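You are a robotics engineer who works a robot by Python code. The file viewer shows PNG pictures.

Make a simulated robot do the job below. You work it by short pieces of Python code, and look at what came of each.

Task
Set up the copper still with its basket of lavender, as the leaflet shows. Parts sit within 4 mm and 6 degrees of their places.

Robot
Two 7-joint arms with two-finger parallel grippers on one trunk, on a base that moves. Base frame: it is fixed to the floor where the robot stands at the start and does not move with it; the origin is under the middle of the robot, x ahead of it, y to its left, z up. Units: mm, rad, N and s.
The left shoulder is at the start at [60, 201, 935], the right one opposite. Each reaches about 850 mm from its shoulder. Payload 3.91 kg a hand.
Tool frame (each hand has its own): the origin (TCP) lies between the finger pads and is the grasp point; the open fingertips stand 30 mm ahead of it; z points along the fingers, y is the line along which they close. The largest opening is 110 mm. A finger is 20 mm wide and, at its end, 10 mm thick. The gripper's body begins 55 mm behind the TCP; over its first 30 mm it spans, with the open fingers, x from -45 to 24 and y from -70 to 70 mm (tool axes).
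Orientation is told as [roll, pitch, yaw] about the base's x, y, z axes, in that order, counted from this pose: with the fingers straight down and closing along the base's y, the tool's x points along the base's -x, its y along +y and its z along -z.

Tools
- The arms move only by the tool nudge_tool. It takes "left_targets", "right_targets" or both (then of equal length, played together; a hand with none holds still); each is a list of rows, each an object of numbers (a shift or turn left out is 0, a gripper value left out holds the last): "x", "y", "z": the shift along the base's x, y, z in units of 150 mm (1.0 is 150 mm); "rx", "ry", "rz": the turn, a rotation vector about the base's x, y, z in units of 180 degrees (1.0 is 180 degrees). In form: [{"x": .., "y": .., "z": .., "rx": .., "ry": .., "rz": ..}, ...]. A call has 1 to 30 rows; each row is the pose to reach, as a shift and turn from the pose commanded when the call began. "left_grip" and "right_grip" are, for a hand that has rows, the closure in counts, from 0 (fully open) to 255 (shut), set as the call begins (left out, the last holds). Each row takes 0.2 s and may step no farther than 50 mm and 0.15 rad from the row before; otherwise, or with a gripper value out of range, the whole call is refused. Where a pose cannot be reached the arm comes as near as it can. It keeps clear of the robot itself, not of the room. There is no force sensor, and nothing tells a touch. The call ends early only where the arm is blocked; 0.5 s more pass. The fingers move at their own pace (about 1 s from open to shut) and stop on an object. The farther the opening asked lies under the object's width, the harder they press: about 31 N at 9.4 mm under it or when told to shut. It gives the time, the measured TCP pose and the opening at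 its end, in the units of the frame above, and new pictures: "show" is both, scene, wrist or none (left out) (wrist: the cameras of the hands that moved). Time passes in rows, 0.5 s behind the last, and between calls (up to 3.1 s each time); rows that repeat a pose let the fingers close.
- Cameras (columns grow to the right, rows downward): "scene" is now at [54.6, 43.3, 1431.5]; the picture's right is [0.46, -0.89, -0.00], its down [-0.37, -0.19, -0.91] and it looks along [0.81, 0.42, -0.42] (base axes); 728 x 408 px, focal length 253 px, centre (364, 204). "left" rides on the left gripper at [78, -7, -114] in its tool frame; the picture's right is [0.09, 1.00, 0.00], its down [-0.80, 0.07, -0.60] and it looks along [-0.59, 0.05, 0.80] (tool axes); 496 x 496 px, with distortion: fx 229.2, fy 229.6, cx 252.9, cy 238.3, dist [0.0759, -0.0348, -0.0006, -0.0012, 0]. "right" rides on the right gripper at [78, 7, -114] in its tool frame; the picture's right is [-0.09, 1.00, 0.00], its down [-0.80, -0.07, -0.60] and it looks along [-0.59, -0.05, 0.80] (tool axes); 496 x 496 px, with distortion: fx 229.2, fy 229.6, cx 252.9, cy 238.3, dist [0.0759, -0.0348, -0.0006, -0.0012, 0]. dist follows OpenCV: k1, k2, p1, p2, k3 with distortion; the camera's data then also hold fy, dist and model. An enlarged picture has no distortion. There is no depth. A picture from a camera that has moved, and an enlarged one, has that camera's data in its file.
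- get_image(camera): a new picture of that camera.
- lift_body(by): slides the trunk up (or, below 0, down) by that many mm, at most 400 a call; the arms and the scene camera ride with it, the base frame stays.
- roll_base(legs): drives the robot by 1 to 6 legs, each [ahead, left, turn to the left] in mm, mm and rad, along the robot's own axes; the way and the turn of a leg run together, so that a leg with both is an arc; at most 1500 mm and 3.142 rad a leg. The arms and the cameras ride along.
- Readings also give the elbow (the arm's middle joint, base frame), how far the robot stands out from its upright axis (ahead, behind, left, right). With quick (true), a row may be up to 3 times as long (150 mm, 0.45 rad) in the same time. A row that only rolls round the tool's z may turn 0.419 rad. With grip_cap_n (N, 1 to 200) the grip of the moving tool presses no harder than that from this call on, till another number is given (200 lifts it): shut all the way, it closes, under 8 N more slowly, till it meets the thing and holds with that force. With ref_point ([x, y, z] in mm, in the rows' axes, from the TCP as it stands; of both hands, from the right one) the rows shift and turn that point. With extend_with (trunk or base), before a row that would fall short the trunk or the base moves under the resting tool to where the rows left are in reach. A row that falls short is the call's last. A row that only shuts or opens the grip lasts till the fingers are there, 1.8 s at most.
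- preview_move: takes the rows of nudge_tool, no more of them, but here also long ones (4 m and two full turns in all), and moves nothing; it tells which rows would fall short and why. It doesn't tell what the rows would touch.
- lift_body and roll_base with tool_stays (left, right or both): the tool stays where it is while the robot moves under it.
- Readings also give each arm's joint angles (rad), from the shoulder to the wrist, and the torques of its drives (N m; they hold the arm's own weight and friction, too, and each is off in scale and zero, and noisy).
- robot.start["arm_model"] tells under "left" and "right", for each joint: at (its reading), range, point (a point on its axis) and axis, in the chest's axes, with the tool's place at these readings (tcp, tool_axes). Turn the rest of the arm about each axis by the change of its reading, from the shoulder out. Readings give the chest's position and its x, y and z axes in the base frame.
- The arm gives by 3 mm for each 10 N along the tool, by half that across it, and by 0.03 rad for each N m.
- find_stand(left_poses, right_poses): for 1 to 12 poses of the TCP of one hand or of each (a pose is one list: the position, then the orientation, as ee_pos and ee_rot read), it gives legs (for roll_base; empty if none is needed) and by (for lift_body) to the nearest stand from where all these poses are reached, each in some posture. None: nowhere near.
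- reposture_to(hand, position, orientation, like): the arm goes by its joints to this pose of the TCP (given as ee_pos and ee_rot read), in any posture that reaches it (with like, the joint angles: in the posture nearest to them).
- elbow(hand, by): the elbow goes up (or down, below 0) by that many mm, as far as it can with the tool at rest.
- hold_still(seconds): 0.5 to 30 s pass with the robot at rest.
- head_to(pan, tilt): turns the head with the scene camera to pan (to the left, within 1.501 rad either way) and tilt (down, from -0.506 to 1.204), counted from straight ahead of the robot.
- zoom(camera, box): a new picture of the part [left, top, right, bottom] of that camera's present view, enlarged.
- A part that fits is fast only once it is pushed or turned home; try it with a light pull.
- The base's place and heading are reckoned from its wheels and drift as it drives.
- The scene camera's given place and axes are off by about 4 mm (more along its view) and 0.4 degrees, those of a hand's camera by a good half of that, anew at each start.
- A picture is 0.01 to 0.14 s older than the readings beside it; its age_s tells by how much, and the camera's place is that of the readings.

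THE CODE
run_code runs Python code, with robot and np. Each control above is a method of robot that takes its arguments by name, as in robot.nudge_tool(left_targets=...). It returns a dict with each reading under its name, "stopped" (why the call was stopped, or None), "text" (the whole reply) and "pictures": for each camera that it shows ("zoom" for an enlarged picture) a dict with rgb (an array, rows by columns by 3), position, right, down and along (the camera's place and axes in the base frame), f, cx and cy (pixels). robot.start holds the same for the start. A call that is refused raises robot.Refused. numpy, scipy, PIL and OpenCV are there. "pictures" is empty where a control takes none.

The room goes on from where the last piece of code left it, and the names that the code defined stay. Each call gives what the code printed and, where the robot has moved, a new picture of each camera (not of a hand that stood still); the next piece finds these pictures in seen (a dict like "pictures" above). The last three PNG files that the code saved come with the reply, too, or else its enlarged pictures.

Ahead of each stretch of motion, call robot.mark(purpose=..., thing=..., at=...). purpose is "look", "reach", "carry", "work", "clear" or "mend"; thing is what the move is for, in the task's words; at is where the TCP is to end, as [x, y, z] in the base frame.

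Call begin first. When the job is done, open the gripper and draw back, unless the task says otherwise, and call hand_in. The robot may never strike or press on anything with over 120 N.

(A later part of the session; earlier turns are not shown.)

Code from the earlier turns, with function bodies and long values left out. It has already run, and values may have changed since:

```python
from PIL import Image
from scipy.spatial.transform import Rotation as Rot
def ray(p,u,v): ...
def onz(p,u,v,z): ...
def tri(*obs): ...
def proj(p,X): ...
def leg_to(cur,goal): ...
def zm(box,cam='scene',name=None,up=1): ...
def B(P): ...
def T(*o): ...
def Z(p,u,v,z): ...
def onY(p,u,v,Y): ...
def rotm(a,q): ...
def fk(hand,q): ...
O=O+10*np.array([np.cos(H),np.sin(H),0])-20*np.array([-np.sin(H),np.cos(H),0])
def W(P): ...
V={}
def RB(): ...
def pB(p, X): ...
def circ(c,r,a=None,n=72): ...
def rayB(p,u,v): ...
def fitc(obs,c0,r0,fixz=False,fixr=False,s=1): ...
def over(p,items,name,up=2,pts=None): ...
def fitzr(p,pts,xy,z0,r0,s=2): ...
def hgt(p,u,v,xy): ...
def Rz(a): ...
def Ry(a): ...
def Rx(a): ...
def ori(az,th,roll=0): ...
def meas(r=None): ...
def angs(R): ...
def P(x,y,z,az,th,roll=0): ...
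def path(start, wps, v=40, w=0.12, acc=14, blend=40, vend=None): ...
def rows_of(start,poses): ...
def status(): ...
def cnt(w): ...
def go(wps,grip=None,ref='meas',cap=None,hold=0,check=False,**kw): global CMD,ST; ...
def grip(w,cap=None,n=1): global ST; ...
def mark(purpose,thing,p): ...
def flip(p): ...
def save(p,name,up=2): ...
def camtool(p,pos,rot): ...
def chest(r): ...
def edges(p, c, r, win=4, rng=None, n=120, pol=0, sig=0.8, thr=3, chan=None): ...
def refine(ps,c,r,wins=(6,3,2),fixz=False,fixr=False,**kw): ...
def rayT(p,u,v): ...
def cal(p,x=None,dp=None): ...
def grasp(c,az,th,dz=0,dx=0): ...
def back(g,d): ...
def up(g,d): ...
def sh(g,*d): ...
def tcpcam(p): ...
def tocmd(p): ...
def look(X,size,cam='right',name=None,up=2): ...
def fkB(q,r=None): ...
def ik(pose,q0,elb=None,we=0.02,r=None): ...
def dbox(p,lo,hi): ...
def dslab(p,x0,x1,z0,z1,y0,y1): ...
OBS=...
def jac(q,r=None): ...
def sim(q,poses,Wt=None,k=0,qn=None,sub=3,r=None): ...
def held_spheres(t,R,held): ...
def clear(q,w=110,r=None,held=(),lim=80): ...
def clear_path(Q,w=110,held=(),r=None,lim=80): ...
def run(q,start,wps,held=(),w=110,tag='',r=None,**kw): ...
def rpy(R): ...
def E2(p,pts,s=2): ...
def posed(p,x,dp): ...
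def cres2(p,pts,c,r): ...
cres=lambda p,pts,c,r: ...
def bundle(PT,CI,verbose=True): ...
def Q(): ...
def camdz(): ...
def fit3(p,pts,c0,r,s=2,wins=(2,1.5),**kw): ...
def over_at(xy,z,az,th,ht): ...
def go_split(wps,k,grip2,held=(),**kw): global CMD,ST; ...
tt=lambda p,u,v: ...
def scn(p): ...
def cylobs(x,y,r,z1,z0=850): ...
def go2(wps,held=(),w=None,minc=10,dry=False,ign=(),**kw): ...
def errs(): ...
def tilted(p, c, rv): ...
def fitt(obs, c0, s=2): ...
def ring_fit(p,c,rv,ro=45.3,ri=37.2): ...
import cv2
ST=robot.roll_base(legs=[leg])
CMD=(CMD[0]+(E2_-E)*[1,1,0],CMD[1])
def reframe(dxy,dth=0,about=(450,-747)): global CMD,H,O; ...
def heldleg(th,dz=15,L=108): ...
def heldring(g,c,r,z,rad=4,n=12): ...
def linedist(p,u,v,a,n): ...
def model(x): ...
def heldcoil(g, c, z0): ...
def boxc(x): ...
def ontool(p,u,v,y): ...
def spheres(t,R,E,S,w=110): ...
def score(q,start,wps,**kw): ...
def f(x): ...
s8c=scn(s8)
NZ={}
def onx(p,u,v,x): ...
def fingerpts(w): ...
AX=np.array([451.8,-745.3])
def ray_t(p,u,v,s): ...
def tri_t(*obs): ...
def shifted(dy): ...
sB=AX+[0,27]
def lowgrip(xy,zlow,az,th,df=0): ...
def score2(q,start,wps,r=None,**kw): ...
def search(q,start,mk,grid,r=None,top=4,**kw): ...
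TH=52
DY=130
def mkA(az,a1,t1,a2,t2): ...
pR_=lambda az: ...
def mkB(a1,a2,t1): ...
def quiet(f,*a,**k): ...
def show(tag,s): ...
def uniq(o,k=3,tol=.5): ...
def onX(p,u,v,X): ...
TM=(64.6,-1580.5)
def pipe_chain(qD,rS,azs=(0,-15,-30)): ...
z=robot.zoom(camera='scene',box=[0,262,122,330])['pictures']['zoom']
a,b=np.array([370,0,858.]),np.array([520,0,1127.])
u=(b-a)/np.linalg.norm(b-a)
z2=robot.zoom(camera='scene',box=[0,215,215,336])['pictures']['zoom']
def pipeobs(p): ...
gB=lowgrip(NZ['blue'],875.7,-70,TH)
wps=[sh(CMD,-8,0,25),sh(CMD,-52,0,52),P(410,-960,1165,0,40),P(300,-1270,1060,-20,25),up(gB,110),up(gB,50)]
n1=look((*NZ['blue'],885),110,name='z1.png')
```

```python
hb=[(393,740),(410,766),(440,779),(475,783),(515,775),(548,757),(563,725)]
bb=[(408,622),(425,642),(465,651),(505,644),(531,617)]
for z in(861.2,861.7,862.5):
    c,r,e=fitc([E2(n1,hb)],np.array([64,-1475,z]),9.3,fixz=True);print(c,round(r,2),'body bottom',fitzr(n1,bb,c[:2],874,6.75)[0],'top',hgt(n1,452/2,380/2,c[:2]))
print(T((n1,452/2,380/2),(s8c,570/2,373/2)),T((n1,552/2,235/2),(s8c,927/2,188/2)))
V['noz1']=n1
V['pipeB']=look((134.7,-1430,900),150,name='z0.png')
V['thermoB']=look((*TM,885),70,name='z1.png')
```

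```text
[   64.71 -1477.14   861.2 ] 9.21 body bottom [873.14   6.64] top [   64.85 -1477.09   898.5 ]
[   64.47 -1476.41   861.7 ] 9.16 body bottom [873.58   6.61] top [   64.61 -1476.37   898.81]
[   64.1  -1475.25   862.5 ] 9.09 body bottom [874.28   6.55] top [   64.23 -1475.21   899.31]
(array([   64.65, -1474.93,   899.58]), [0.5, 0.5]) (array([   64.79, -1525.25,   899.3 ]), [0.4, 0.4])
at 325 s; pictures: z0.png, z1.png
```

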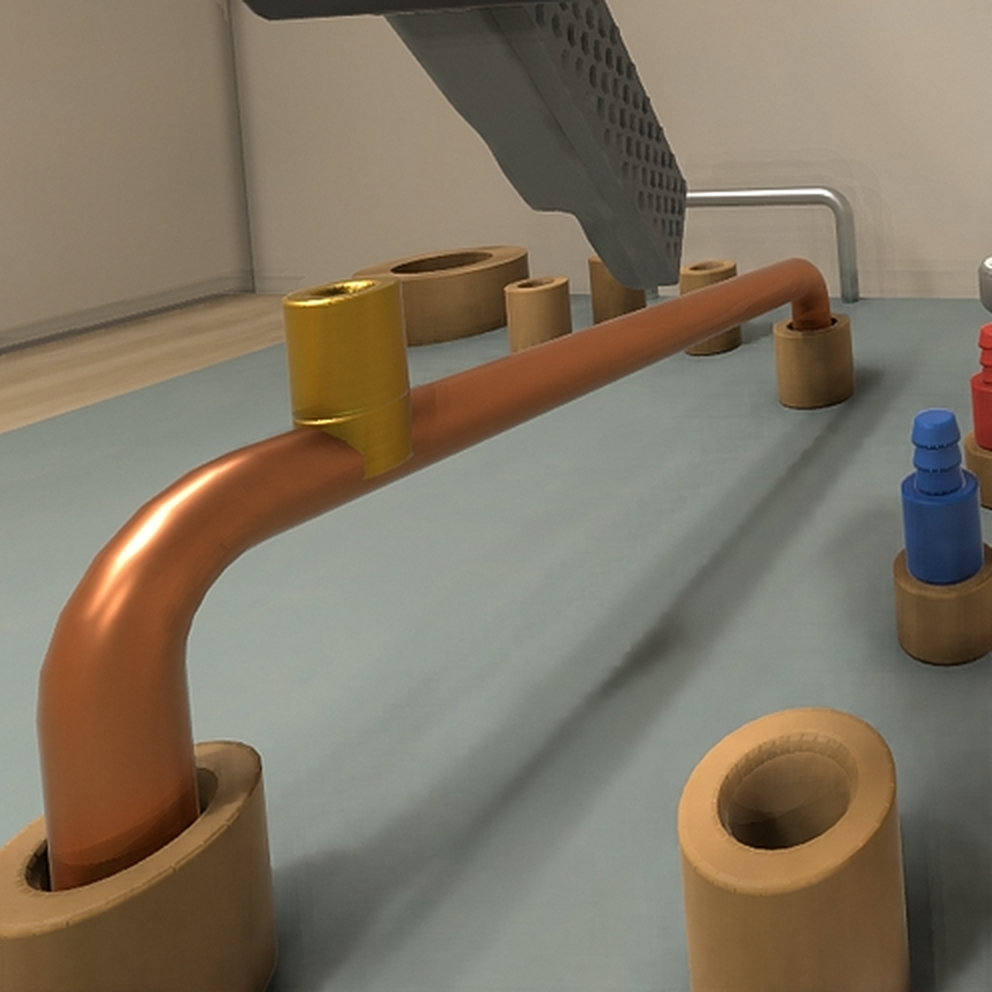

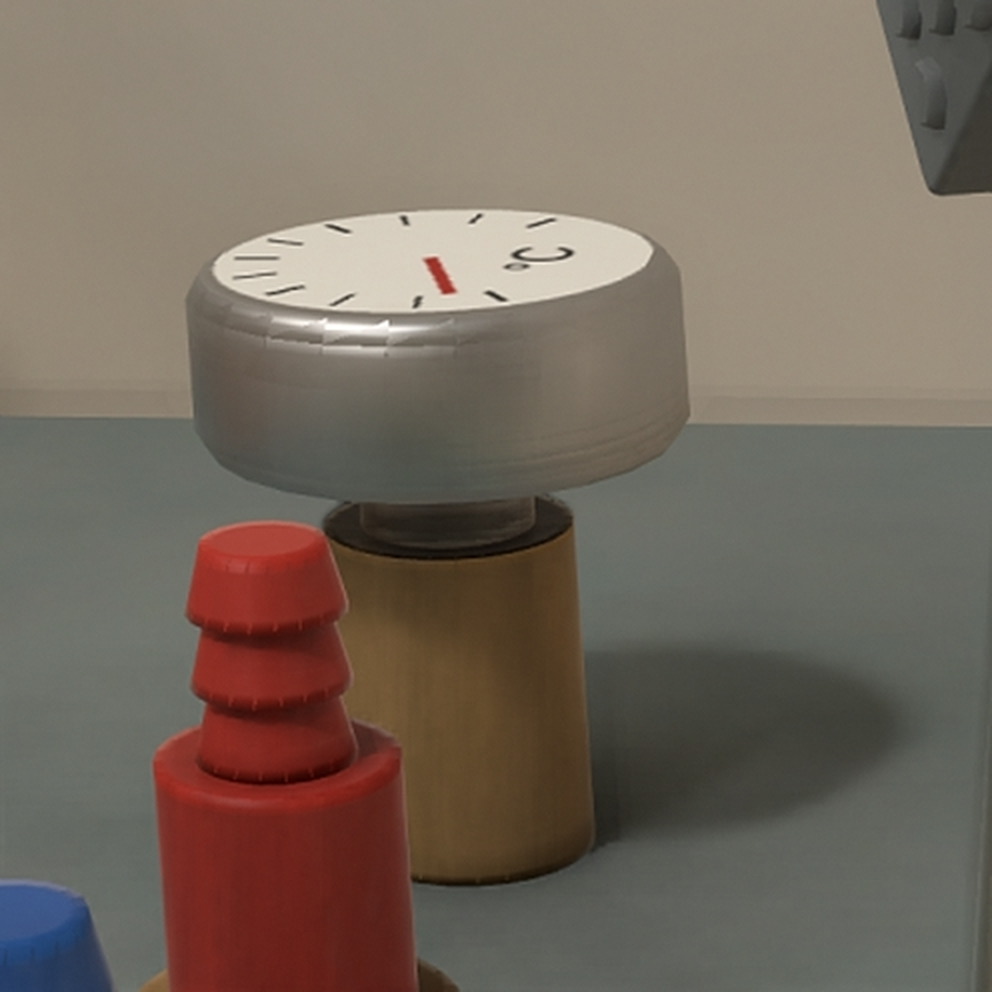

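```python
gB=lowgrip((64.4,-1476.0),876,-70,TH)
mark('reach','blue nozzle',gB)
go2([gB],v=16,acc=7,vend=6,grip=26,ign=('noz',),w=40,minc=-3)
n2=look((64.4,-1476,887),80,name='z1.png');print(errs())
over(n2,[circ((64.4,-1476,873.7),6.7),circ((64.4,-1476,887.7),6.7),circ((64.4,-1476,899),4.4)],'z1.png')
```

```text
plan 6 q [ 1.17  0.76 -0.79  2.16 -0.08 -0.82  0.73] lim 3 0.44 dq 0.05 {'pipe': (25, 41, 5), 'funnel': (20, 53, 5), 'table': (12, 51, 5)}
t 326.4 tcp [   57.66 -1461.33   901.3 ] az,tilt,roll [-70.13, 52.25, -0.18] err [-2.    1.64  0.  ] w 39.4 elbow [  126.97 -1197.88  1292.4 ] q [1.161, 0.768, -0.803, 2.164, -0.084, -0.834, 0.74] chest z 1135.4 stopped None
[-2.16  0.77  0.45]
at 327 s; pictures: scene, right, z1.png
```

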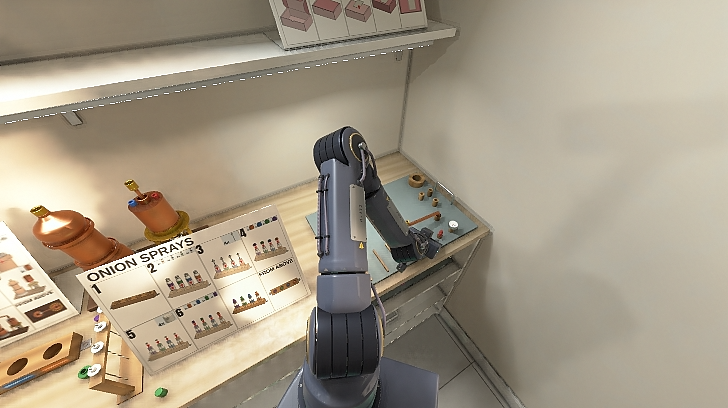

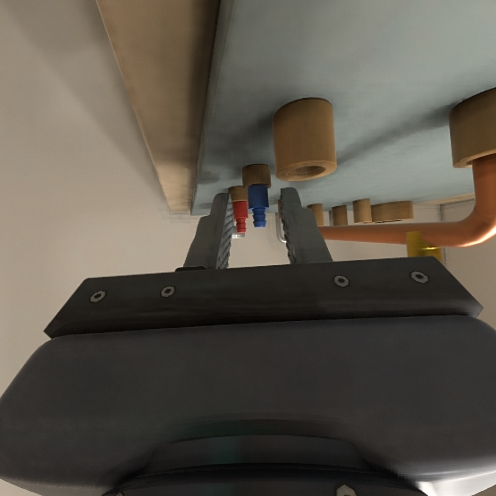

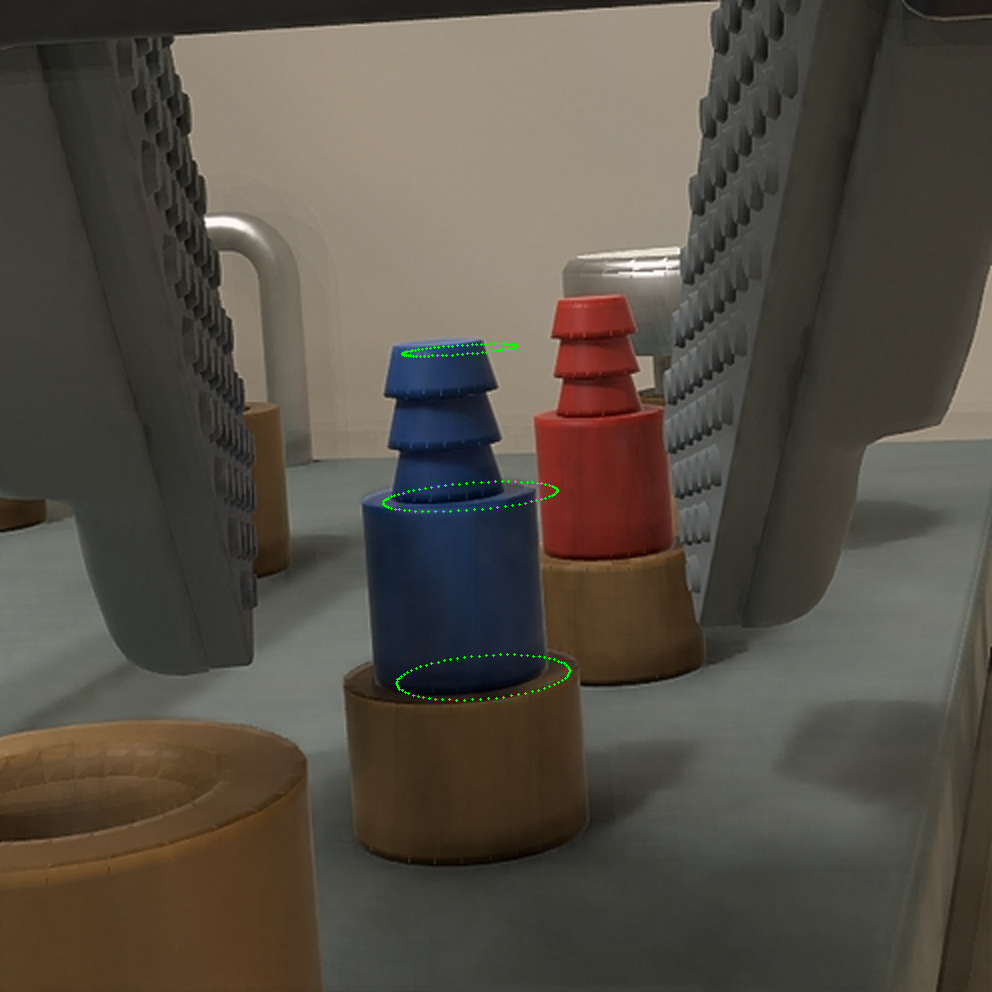

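```python
go([sh(CMD,1.3*0.94,1.3*0.34,0)],ref='cmd',grip=0,cap=15,hold=5)
n3=look((65.6,-1475.6,880),80,name='z1.png');print(errs())
over(n3,[circ((65.6,-1475.6,874),6.7),circ((65.6,-1475.6,888),6.7),circ((65.6,-1475.6,899.5),3.5)],'z1.png')
```

```text
t 328.1 tcp [   59.28 -1461.5    901.4 ] az,tilt,roll [-69.95, 52.25, 0.14] err [-1.6   1.03  0.1 ] w 12.4 elbow [  126.16 -1199.53  1289.4 ] q [1.161, 0.761, -0.803, 2.166, -0.087, -0.833, 0.742] chest z 1135.4 stopped None
[-1.7   0.16  1.26]
at 328 s; pictures: scene, right, z1.png
```

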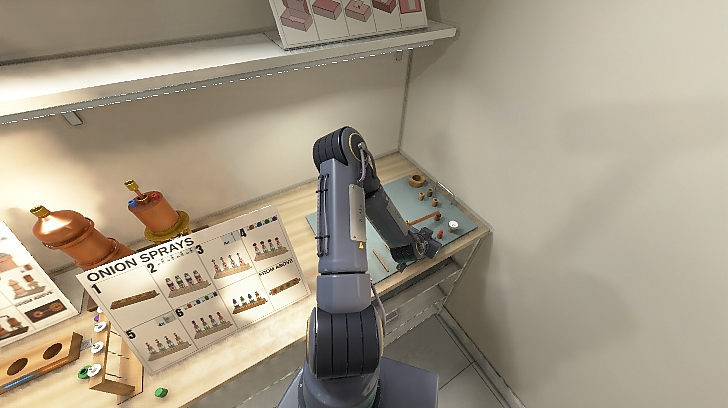

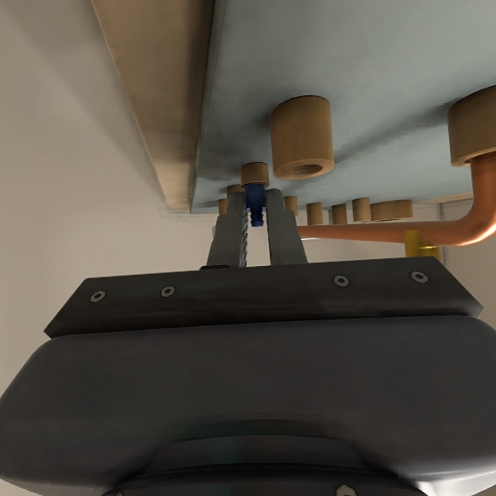

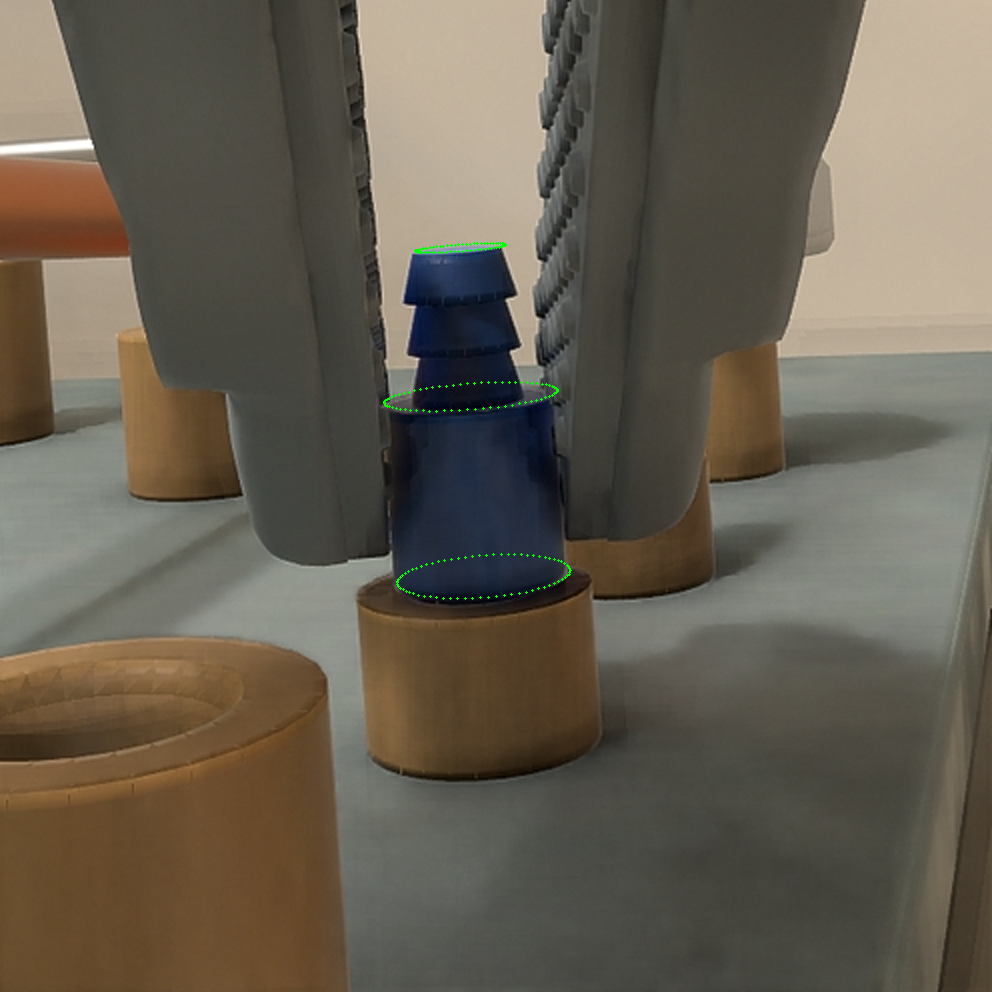

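```python
HT=CMD[1].T@(np.array([65.9,-1475.2,873.7])-CMD[0]);print(HT)
mark('carry','blue nozzle',lowgrip(sB,1115.6,-55,TH))
go2([up(CMD,110)],v=40,acc=12,ign=('noz','table'))
for d in(0,40,80,130):print(clear(Q(),13,shifted(d),(),60)[0])
V['pre_s']=look((450,-690,1120),400,cam='scene',name='z0.png')
cur=ST['robot x, y, heading'];dW=RB().T@[0.04*DY,DY,0]
leg=leg_to(cur,(cur[0]+dW[0],cur[1]+dW[1],cur[2]));print(leg)
```

```text
[13.36  0.38 27.73]
plan 7 q [ 0.96  0.32 -1.    2.23 -0.21 -0.52  0.58] lim 3 0.42 dq 0.12 {'pipe': (27, 43, 0), 'funnel': (24, 53, 0)}
t 329.8 tcp [   60.68 -1460.53  1010.9 ] az,tilt,roll [-70.06, 52.25, 0.14] err [-0.2   2.01 -0.4 ] w 12.4 elbow [   39.62 -1157.64  1408.9 ] q [0.977, 0.314, -0.99, 2.234, -0.202, -0.527, 0.572] chest z 1135.4 stopped None
{}
{}
{}
{}
[94.76726802907643, 89.1414881539746, 0.0]
at 330 s; pictures: scene, right, z0.png
```

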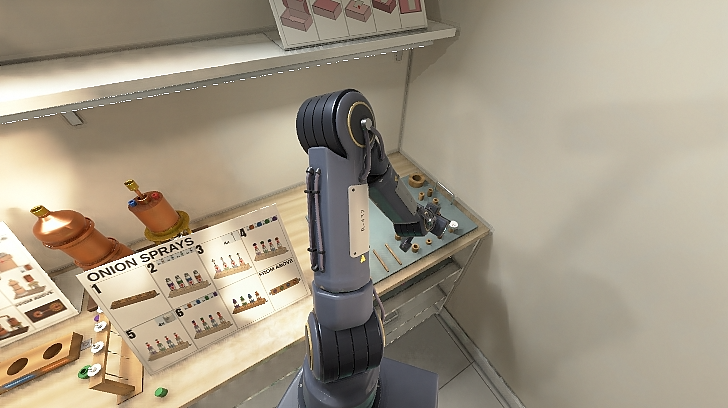

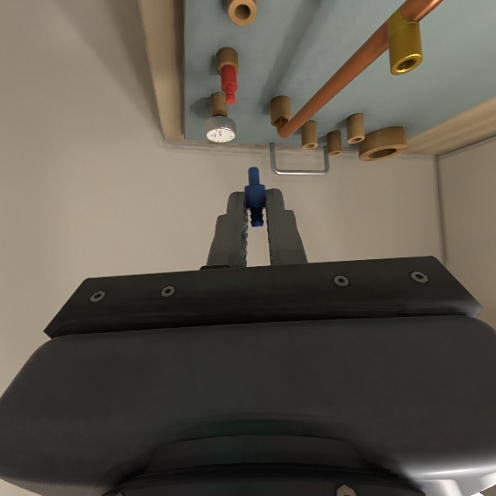

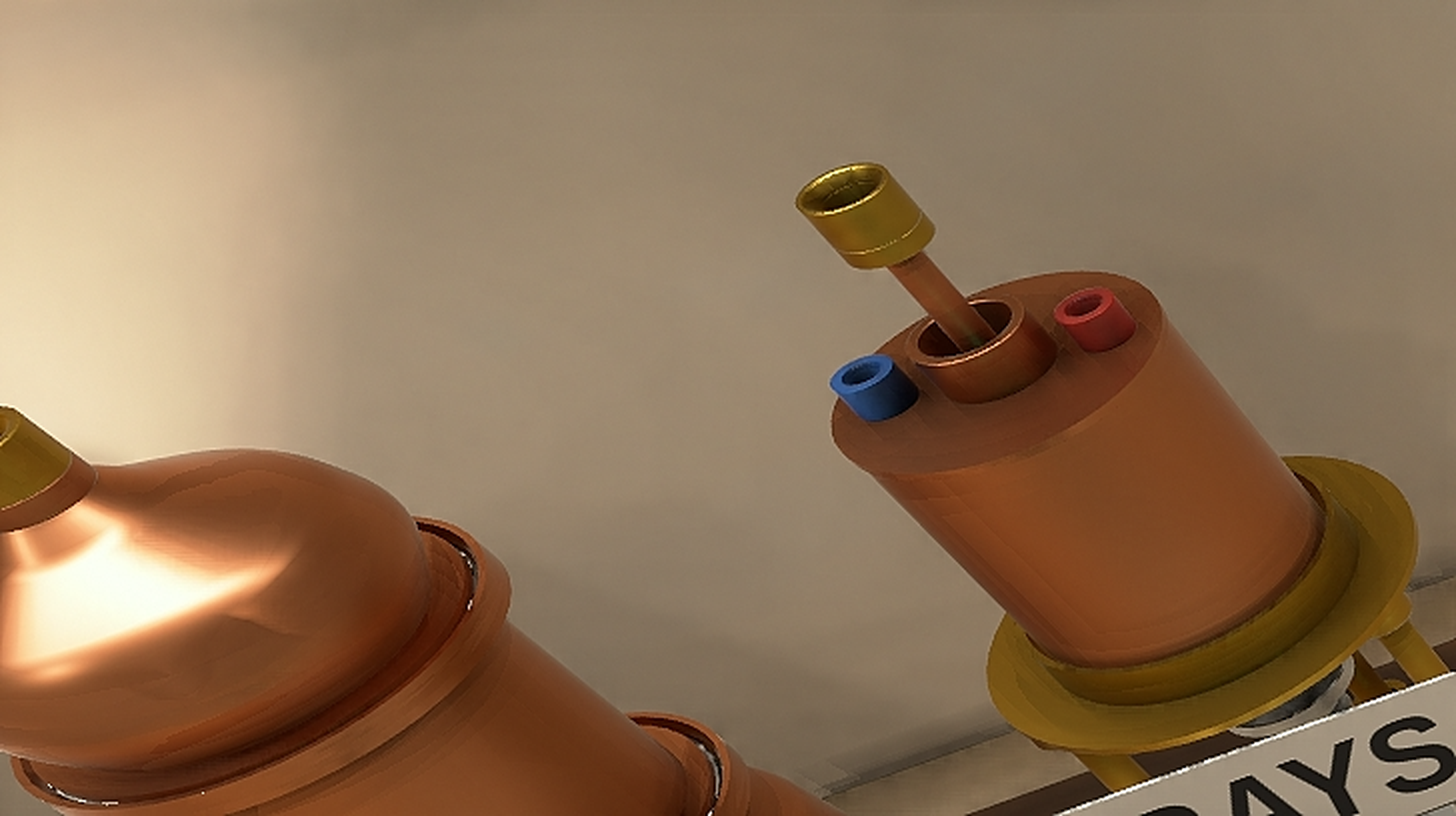

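```python
pre_t=look((100,-1530,885),330,cam='scene',name='z2.png')
old=np.array(ST['robot x, y, heading']);oldc=np.array(ST['chest position'])
r_=robot.roll_base(legs=[leg]);ST=r_;print(r_['stopped'],r_['robot x, y, heading'],old)
new=np.array(ST['robot x, y, heading']);dth=new[2]-old[2]
Rzz=Rot.from_rotvec([0,0,dth]).as_matrix()
pw_=np.r_[new[:2],0]+Rzz@(W(CMD[0])-np.r_[old[:2],0])
CMD=(B(pw_),Rzz@CMD[1]);status()
post_s=look((450,-690,1120),400,cam='scene',name='z0.png')
post_t=look((100,-1530,885),330,cam='scene',name='z1.png')
```

```text
None [738.1, -215.8, 1.621] [ 833.6  -309.1     1.62]
t 331.4 tcp [   63.75 -1328.09  1013.  ] az,tilt,roll [-70.06, 52.25, 0.14] err [-2.79  1.86  1.7 ] w 12.4 elbow [   42.43 -1023.7   1405.7 ] q [0.977, 0.314, -0.988, 2.234, -0.202, -0.529, 0.572] chest z 1135.4 stopped None
at 331 s; pictures: scene, right, left, z2.png, z0.png, z1.png
```

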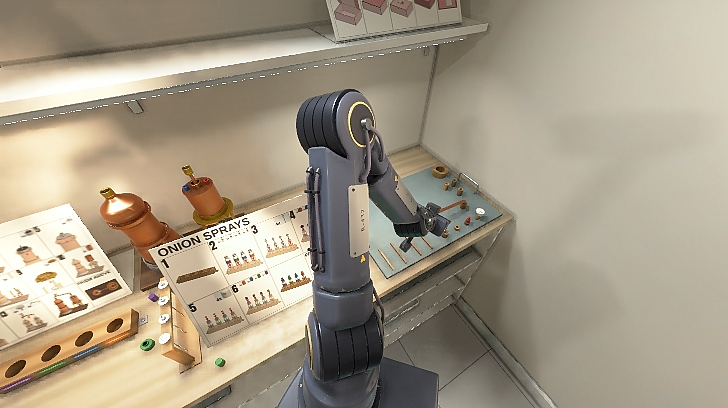

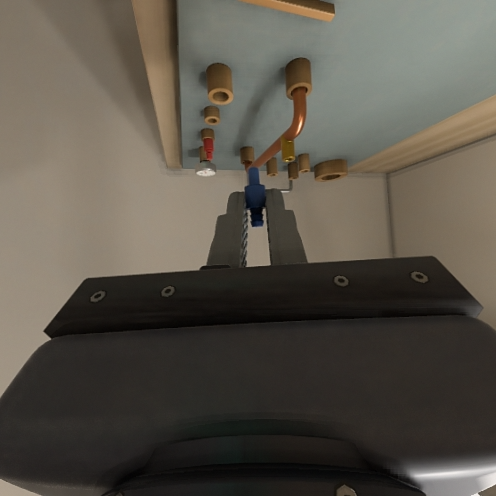

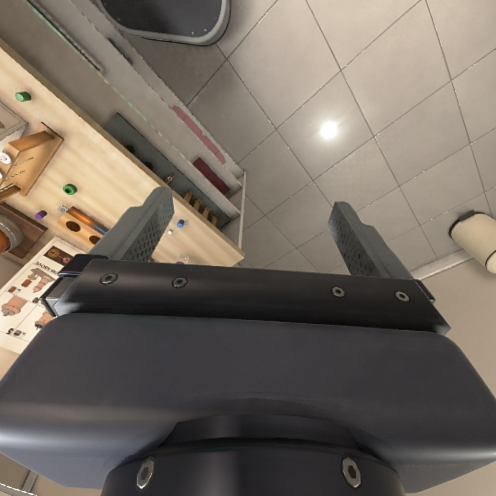

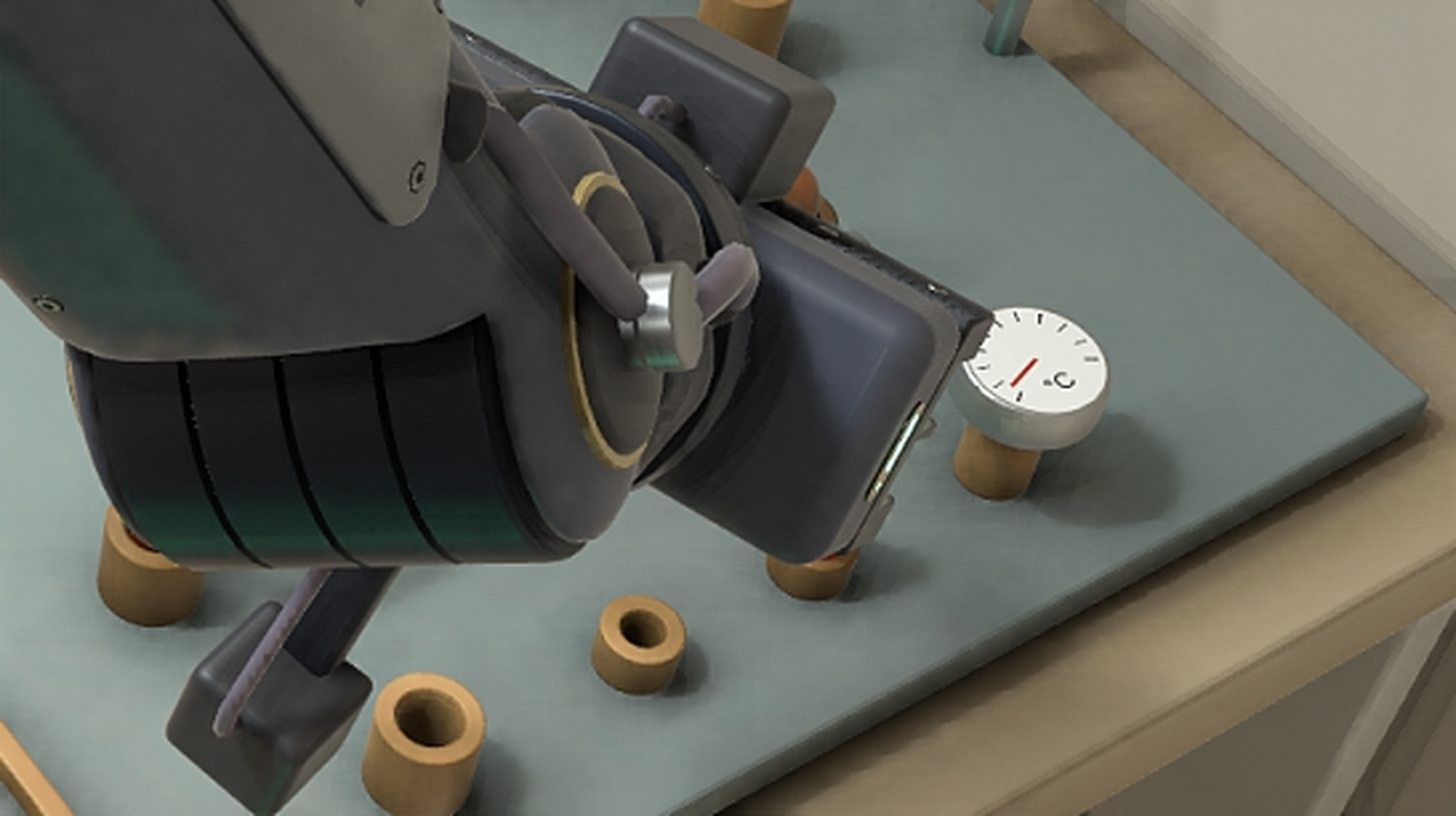

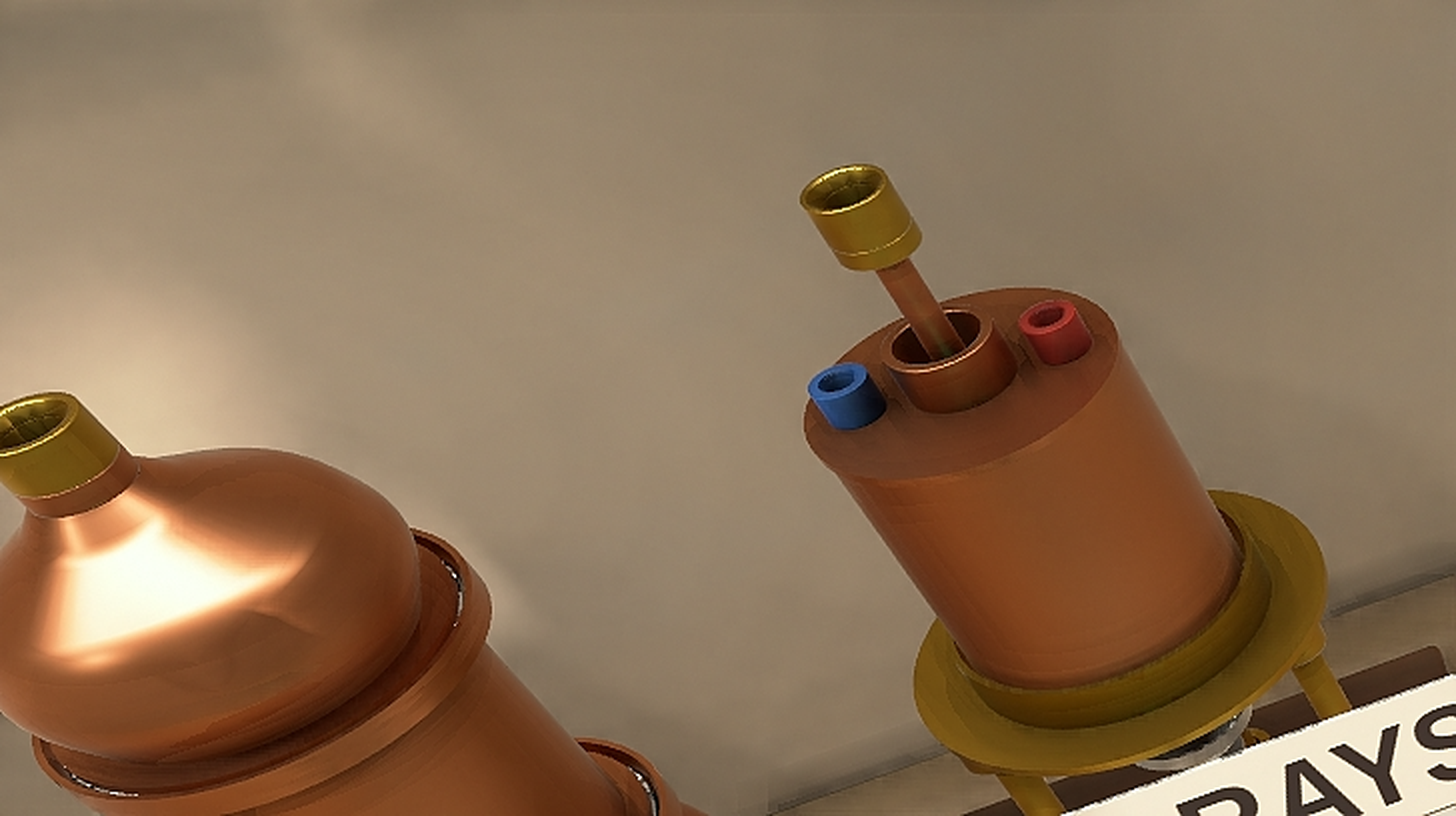

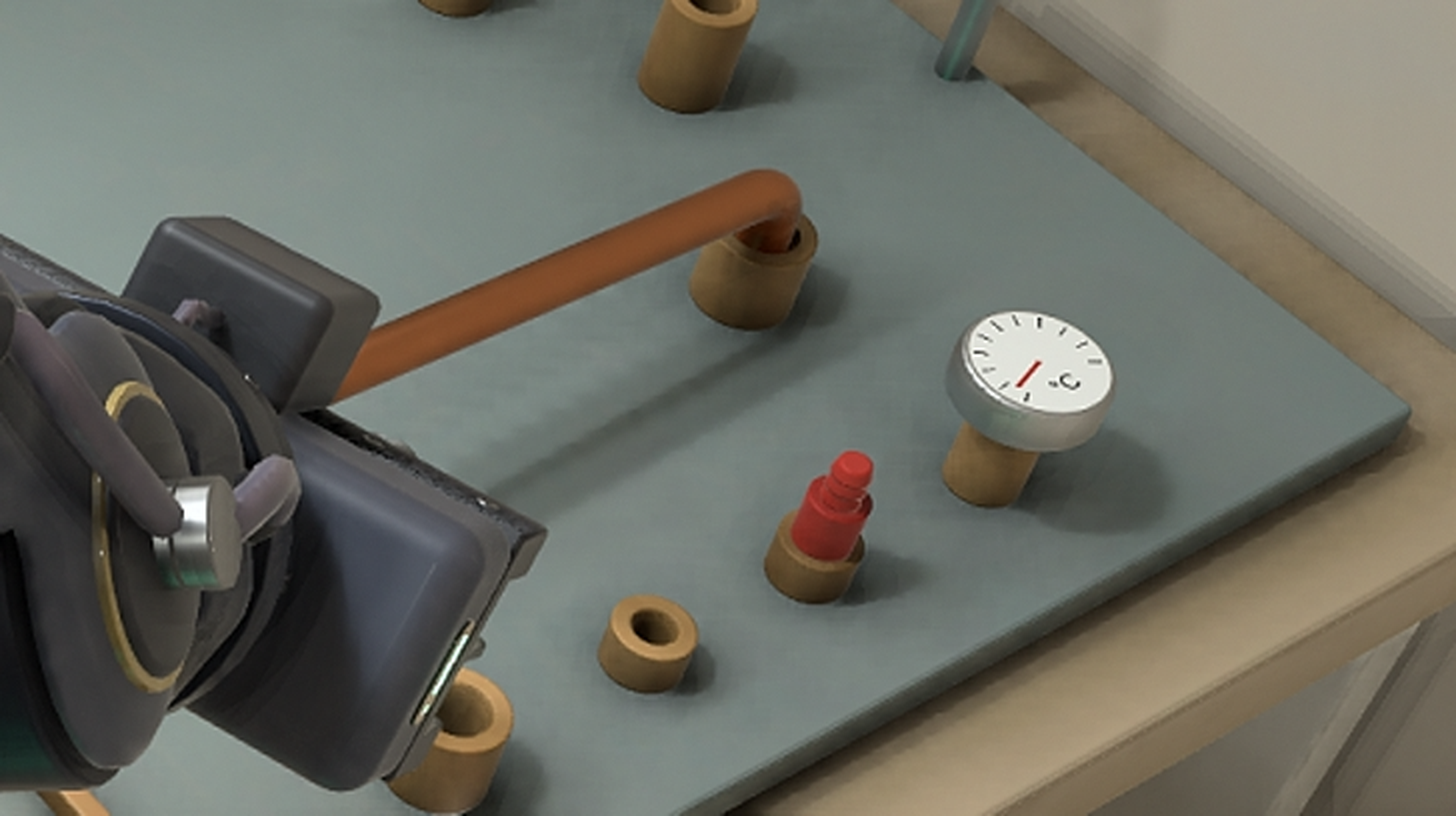

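```python
pre=V['pre_s']
L=[('coil',1171.5,pre,(843,189),post_s,(845,190)),('blue',1113.3,pre,(861,374),post_s,(837,382)),('red',1113.3,pre,(1084,305),post_s,(1047,317)),('hub',1117.6,pre,(965,331),post_s,(938,340)),
   ('holder',874,pre_t,(642,628),post_t,(653,627)),('dial',902,pre_t,(1036,360),post_t,(1037,362)),('corner',863.5,pre_t,(1427,398),post_t,(1410,410))]
D=[]
for nm,z,p,a,q,b in L:
    A_,B_=Z(scn(p),a[0]/2,a[1]/2,z),Z(scn(q),b[0]/2,b[1]/2,z);print(nm,A_.round(1),(B_-A_).round(2));D.append((A_,B_-A_))
n4=look(CMD[0]+CMD[1]@HT,60,name='z1.png');print(errs())
over(n4,[circ(CMD[0]+CMD[1]@HT,6.7),circ(CMD[0]+CMD[1]@HT-[0,0,10],3.7)],'z1.png')
n4t=look((65,-1475,874),150,name='z0.png')
```

```text
coil [ 448.4 -744.3 1171.5] [-0.72  3.44  0.  ]
blue [ 451.2 -715.8 1113.3] [-0.45  3.17  0.  ]
red [ 452.2 -770.  1113.3] [-0.58  3.14  0.  ]
hub [ 450.3 -743.  1117.6] [-0.54  2.94  0.  ]
holder [   65.  -1475.1   874. ] [-0.69  2.84  0.  ]
dial [   64.5 -1581.    902. ] [-0.29  2.93  0.  ]
corner [   29.1 -1682.9   863.5] [-0.49  3.05  0.  ]
[-3.34  1.23  1.87]
at 331 s; pictures: z1.png, z0.png
```

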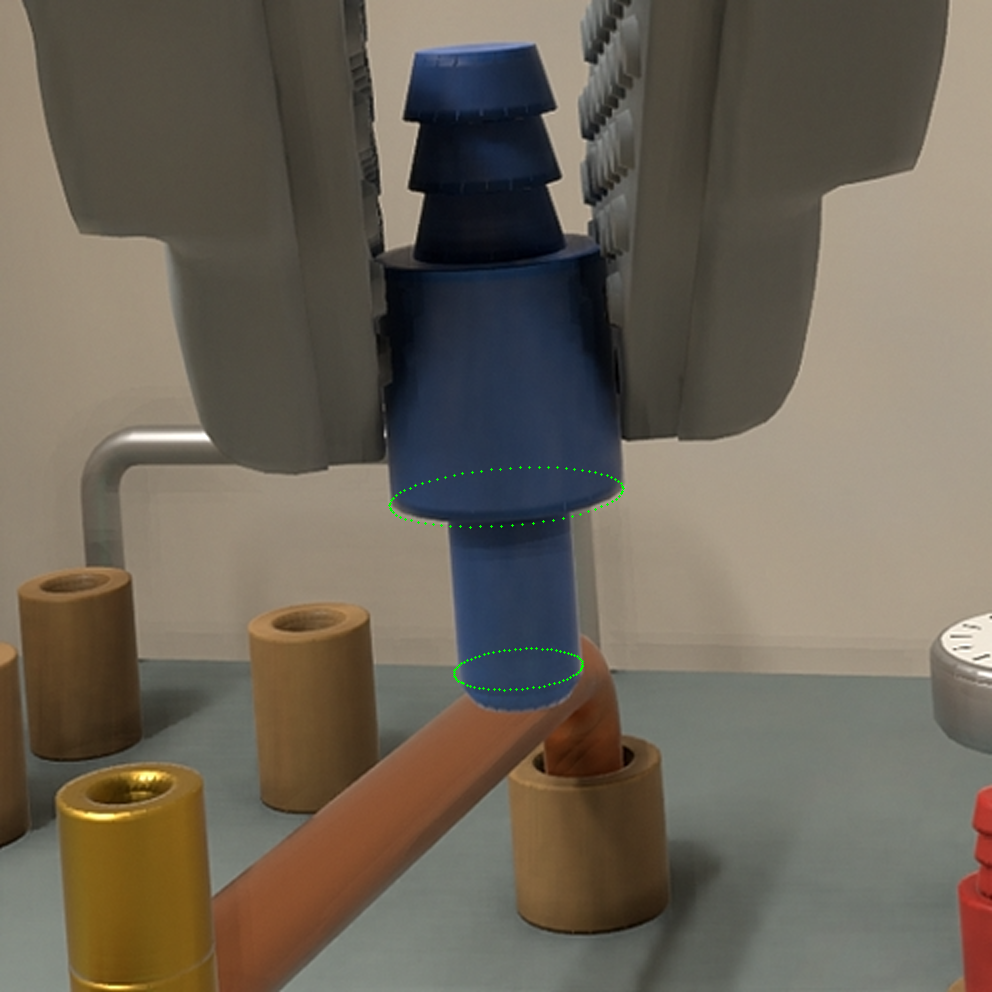

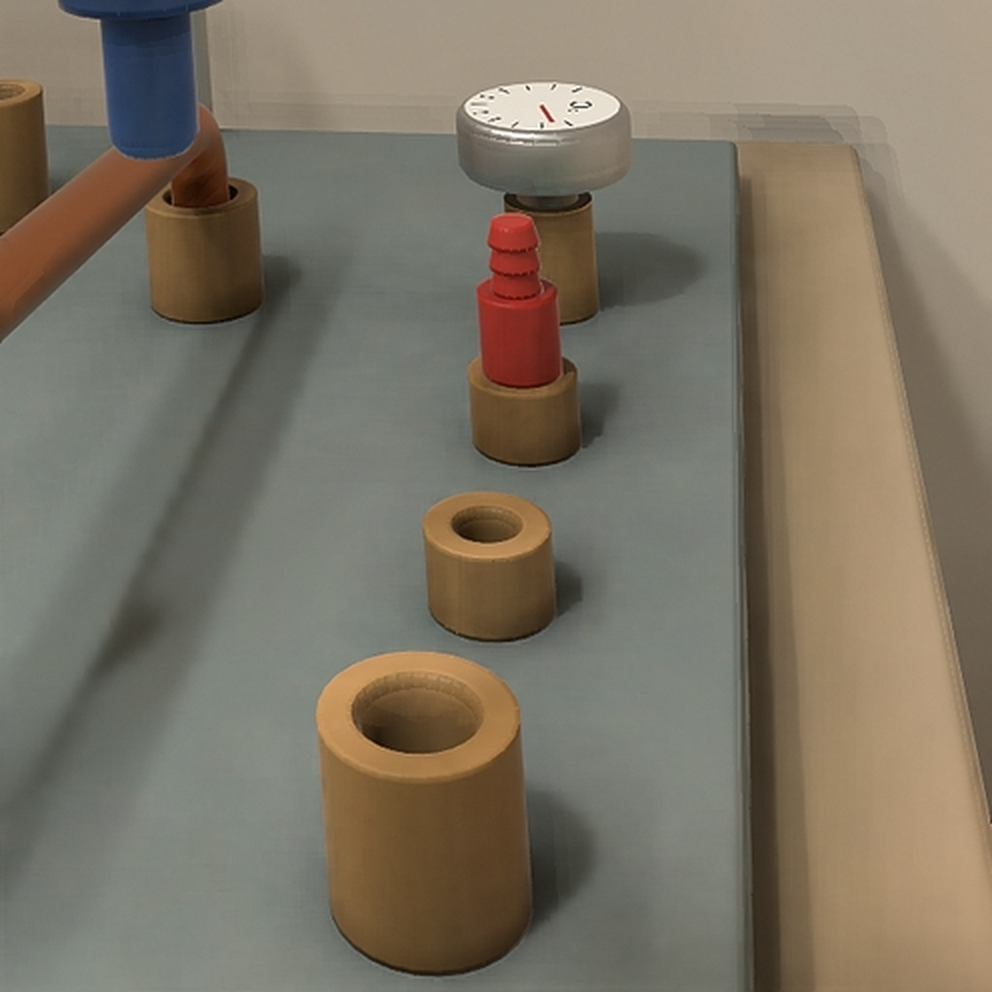

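```python
dc=RB()@(np.array(ST['chest position'])-oldc);db=RB()@np.r_[new[:2]-old[:2],0];print(dc,db,np.degrees(dth))
CMD=(CMD[0]+np.r_[(dc-db)[:2]*0.6,0],CMD[1])
reframe((-0.55,3.05));status();print(fkB(Q())[0]-CMD[0],fkB(Q())[2][1])
sB=AX+[0,27];sR=AX-[0,27]
hvB=over_at(sB+[0.5,-1],1113.3+11.3+5,-55,TH,HT)
st=CMD
def mkB(a1,a2,t1,y1): return [P(300,y1,1125,a1,t1),P(400,-900,1218,a2,TH),sh(back(hvB,45),0,0,32),sh(back(hvB,12),0,0,0),hvB]
oB=search(Q(),CMD,mkB,[(-110,-90,-70,-50),(-70,-55,-35),(30,TH),(-1230,-1280)],v=47,blend=[90,90,35,8])
```

```text
[  4.28 132.57   0.  ] [  6.67 133.34   0.  ] -0.11459155902616475
t 331.4 tcp [   64.3  -1331.14  1013.  ] az,tilt,roll [-70.06, 52.25, 0.14] err [-1.36  2.32  1.7 ] w 12.4 elbow [   42.98 -1026.75  1405.7 ] q [0.977, 0.314, -0.988, 2.234, -0.202, -0.529, 0.572] chest z 1135.4 stopped None
[-2.27  0.82  1.01] [-133.8  -932.02 1135.61]
   (-70, -70, 30, -1280) [-0.26  1.28 -1.57  0.61  0.2   1.42  1.33] lim 0.42 dq 0.22 n 24 tot 9.4
   (-70, -70, 30, -1230) [-0.25  1.32 -1.69  0.61  0.32  1.43  1.29] lim 0.42 dq 0.28 n 23 tot 9.5
   (-90, -70, 30, -1280) [-0.25  1.31 -1.65  0.61  0.29  1.43  1.3 ] lim 0.42 dq 0.26 n 24 tot 9.6
   (-90, -70, 30, -1230) [-0.25  1.33 -1.73  0.61  0.37  1.44  1.28] lim 0.41 dq 0.3 n 23 tot 9.6
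at 331 s; pictures: none, as the robot has not moved
```

```python
def clr(s,w,held=(),r=None):
    cl={}
    for i,q in enumerate(s['Qs']):
        for k,v in clear(q,w,r,held,40)[0].items():
            if k not in cl or v[0]<cl[k][0]:cl[k]=(v[0],v[1],i)
    return cl
oB=search(Q(),CMD,mkB,[(-110,-90,-70,-50,-30,-10,10),(-80,-55,-30,0),(15,30,TH,70),(-1230,-1280)],v=47,blend=[90,90,35,8],top=0)
for s in uniq(oB,7,.4):show('B',s);print('      elbow',fkB(s['q'])[2][3].round(),clr(s,13))
```

```text
B (-70, -80, 30, -1280) [-0.26  1.28 -1.57  0.61  0.2   1.42  1.33] lim 0.42 dq 0.22 n 24 tot 9.3 cost 9.3
      elbow [  59. -681. 1254.] {'shelf': (-15, 21, 16), 'canS': (-3, 47, 23), 'stackL': (29, 44, 23)}
B (-50, -80, 30, -1280) [-0.23  1.16 -1.13  0.61 -0.25  1.43  1.47] lim 0.41 dq 0.25 n 24 tot 10.2 cost 10.2
      elbow [  69. -708. 1287.] {'shelf': (-15, 21, 16), 'canS': (-3, 47, 23), 'stackL': (29, 44, 23)}
B (-70, -55, 70, -1280) [-0.22  1.42 -2.02  0.61  0.66  1.48  1.2 ] lim 0.39 dq 0.27 n 24 tot 10.3 cost 10.3
      elbow [  62. -667. 1210.] {'onion': (2, 45, 8), 'shelf': (0, 21, 19), 'canS': (-3, 47, 23), 'stackL': (29, 44, 23)}
B (-50, -80, 15, -1280) [-0.08  1.03 -0.43  0.61 -0.89  1.54  1.64] lim 0.33 dq 0.3 n 24 tot 11.2 cost 11.2
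      elbow [ 100. -758. 1308.] {'shelf': (-16, 21, 15), 'canS': (-3, 47, 23), 'stackL': (29, 44, 23)}
B (-30, -30, 70, -1230) [-0.08  1.03 -0.46  0.61  2.28 -1.53 -1.51] lim 0.37 dq 0.46 n 23 tot 11.6 cost 16.4
      elbow [  98. -756. 1308.] {'onion': (17, 45, 10), 'shelf': (3, 21, 19), 'canS': (-3, 47, 22), 'stackL': (29, 44, 22)}
B (-30, 0, 30, -1230) [ 0.1   1.01  0.15  0.61 -1.37  1.68  1.71] lim 0.24 dq 0.35 n 26 tot 13.2 cost 16.5
      elbow [ 130. -796. 1296.] {'canS': (-3, 47, 25), 'shelf': (3, 21, 22), 'stackL': (29, 44, 25)}
B (-30, 0, 70, -1280) [ 0.06  1.    0.03  0.61  1.87 -1.65 -1.44] lim 0.27 dq 0.58 n 27 tot 14.3 cost 23.6
      elbow [ 124. -789. 1301.] {'onion': (30, 45, 11), 'canS': (-3, 47, 26), 'shelf': (3, 21, 23), 'stackL': (29, 44, 26)}
at 331 s; pictures: none, as the robot has not moved
```

```python
import inspect
print(OBS.keys())
status()
```

```text
dict_keys(['onion', 'wallR', 'wallB', 'lav', 'rack', 'shelf', 'bracket', 'pipe', 'stackL', 'funnel', 'thermo', 'handleR', 'bottle', 'leg3', 'leg1', 'leg2', 'stB', 'stL', 'stR', 'handleL', 'coil', 'canS', 'plate', 'noz', 'table'])
t 331.4 tcp [   64.3  -1331.14  1013.  ] az,tilt,roll [-70.06, 52.25, 0.14] err [-1.36  2.32  1.7 ] w 12.4 elbow [   42.98 -1026.75  1405.7 ] q [0.977, 0.314, -0.988, 2.234, -0.202, -0.529, 0.572] chest z 1135.4 stopped None
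at 331 s; pictures: none, as the robot has not moved
```

```python
for k in OBS: print(k,OBS[k] if not callable(OBS[k]) else 'fn')
print(hvB[0],angs(hvB[1]),sB,sR,HT)
```

```text
onion fn
wallR fn
wallB fn
lav fn
rack fn
shelf fn
bracket fn
pipe fn
stackL fn
funnel fn
thermo fn
handleR fn
bottle fn
leg3 fn
leg1 fn
leg2 fn
stB fn
stL fn
stR fn
handleL fn
coil fn
canS fn
plate fn
noz fn
table fn
[ 444.17 -708.36 1157.2 ] [-55.  52.   0.] [ 451.8 -718.3] [ 451.8 -772.3] [13.36  0.38 27.73]
at 331 s; pictures: none, as the robot has not moved
```

```python
p=look([451.8,-700,1110],420,cam='scene',name='z0.png')
p=look([100,-1480,900],400,cam='scene',name='z1.png')
p=robot.get_image(camera='right')['pictures']['right']
from PIL import Image
Image.fromarray(p['rgb']).resize((992,992),Image.LANCZOS).save('z2.png')
```

```text
at 331 s; pictures: z0.png, z1.png, z2.png
```

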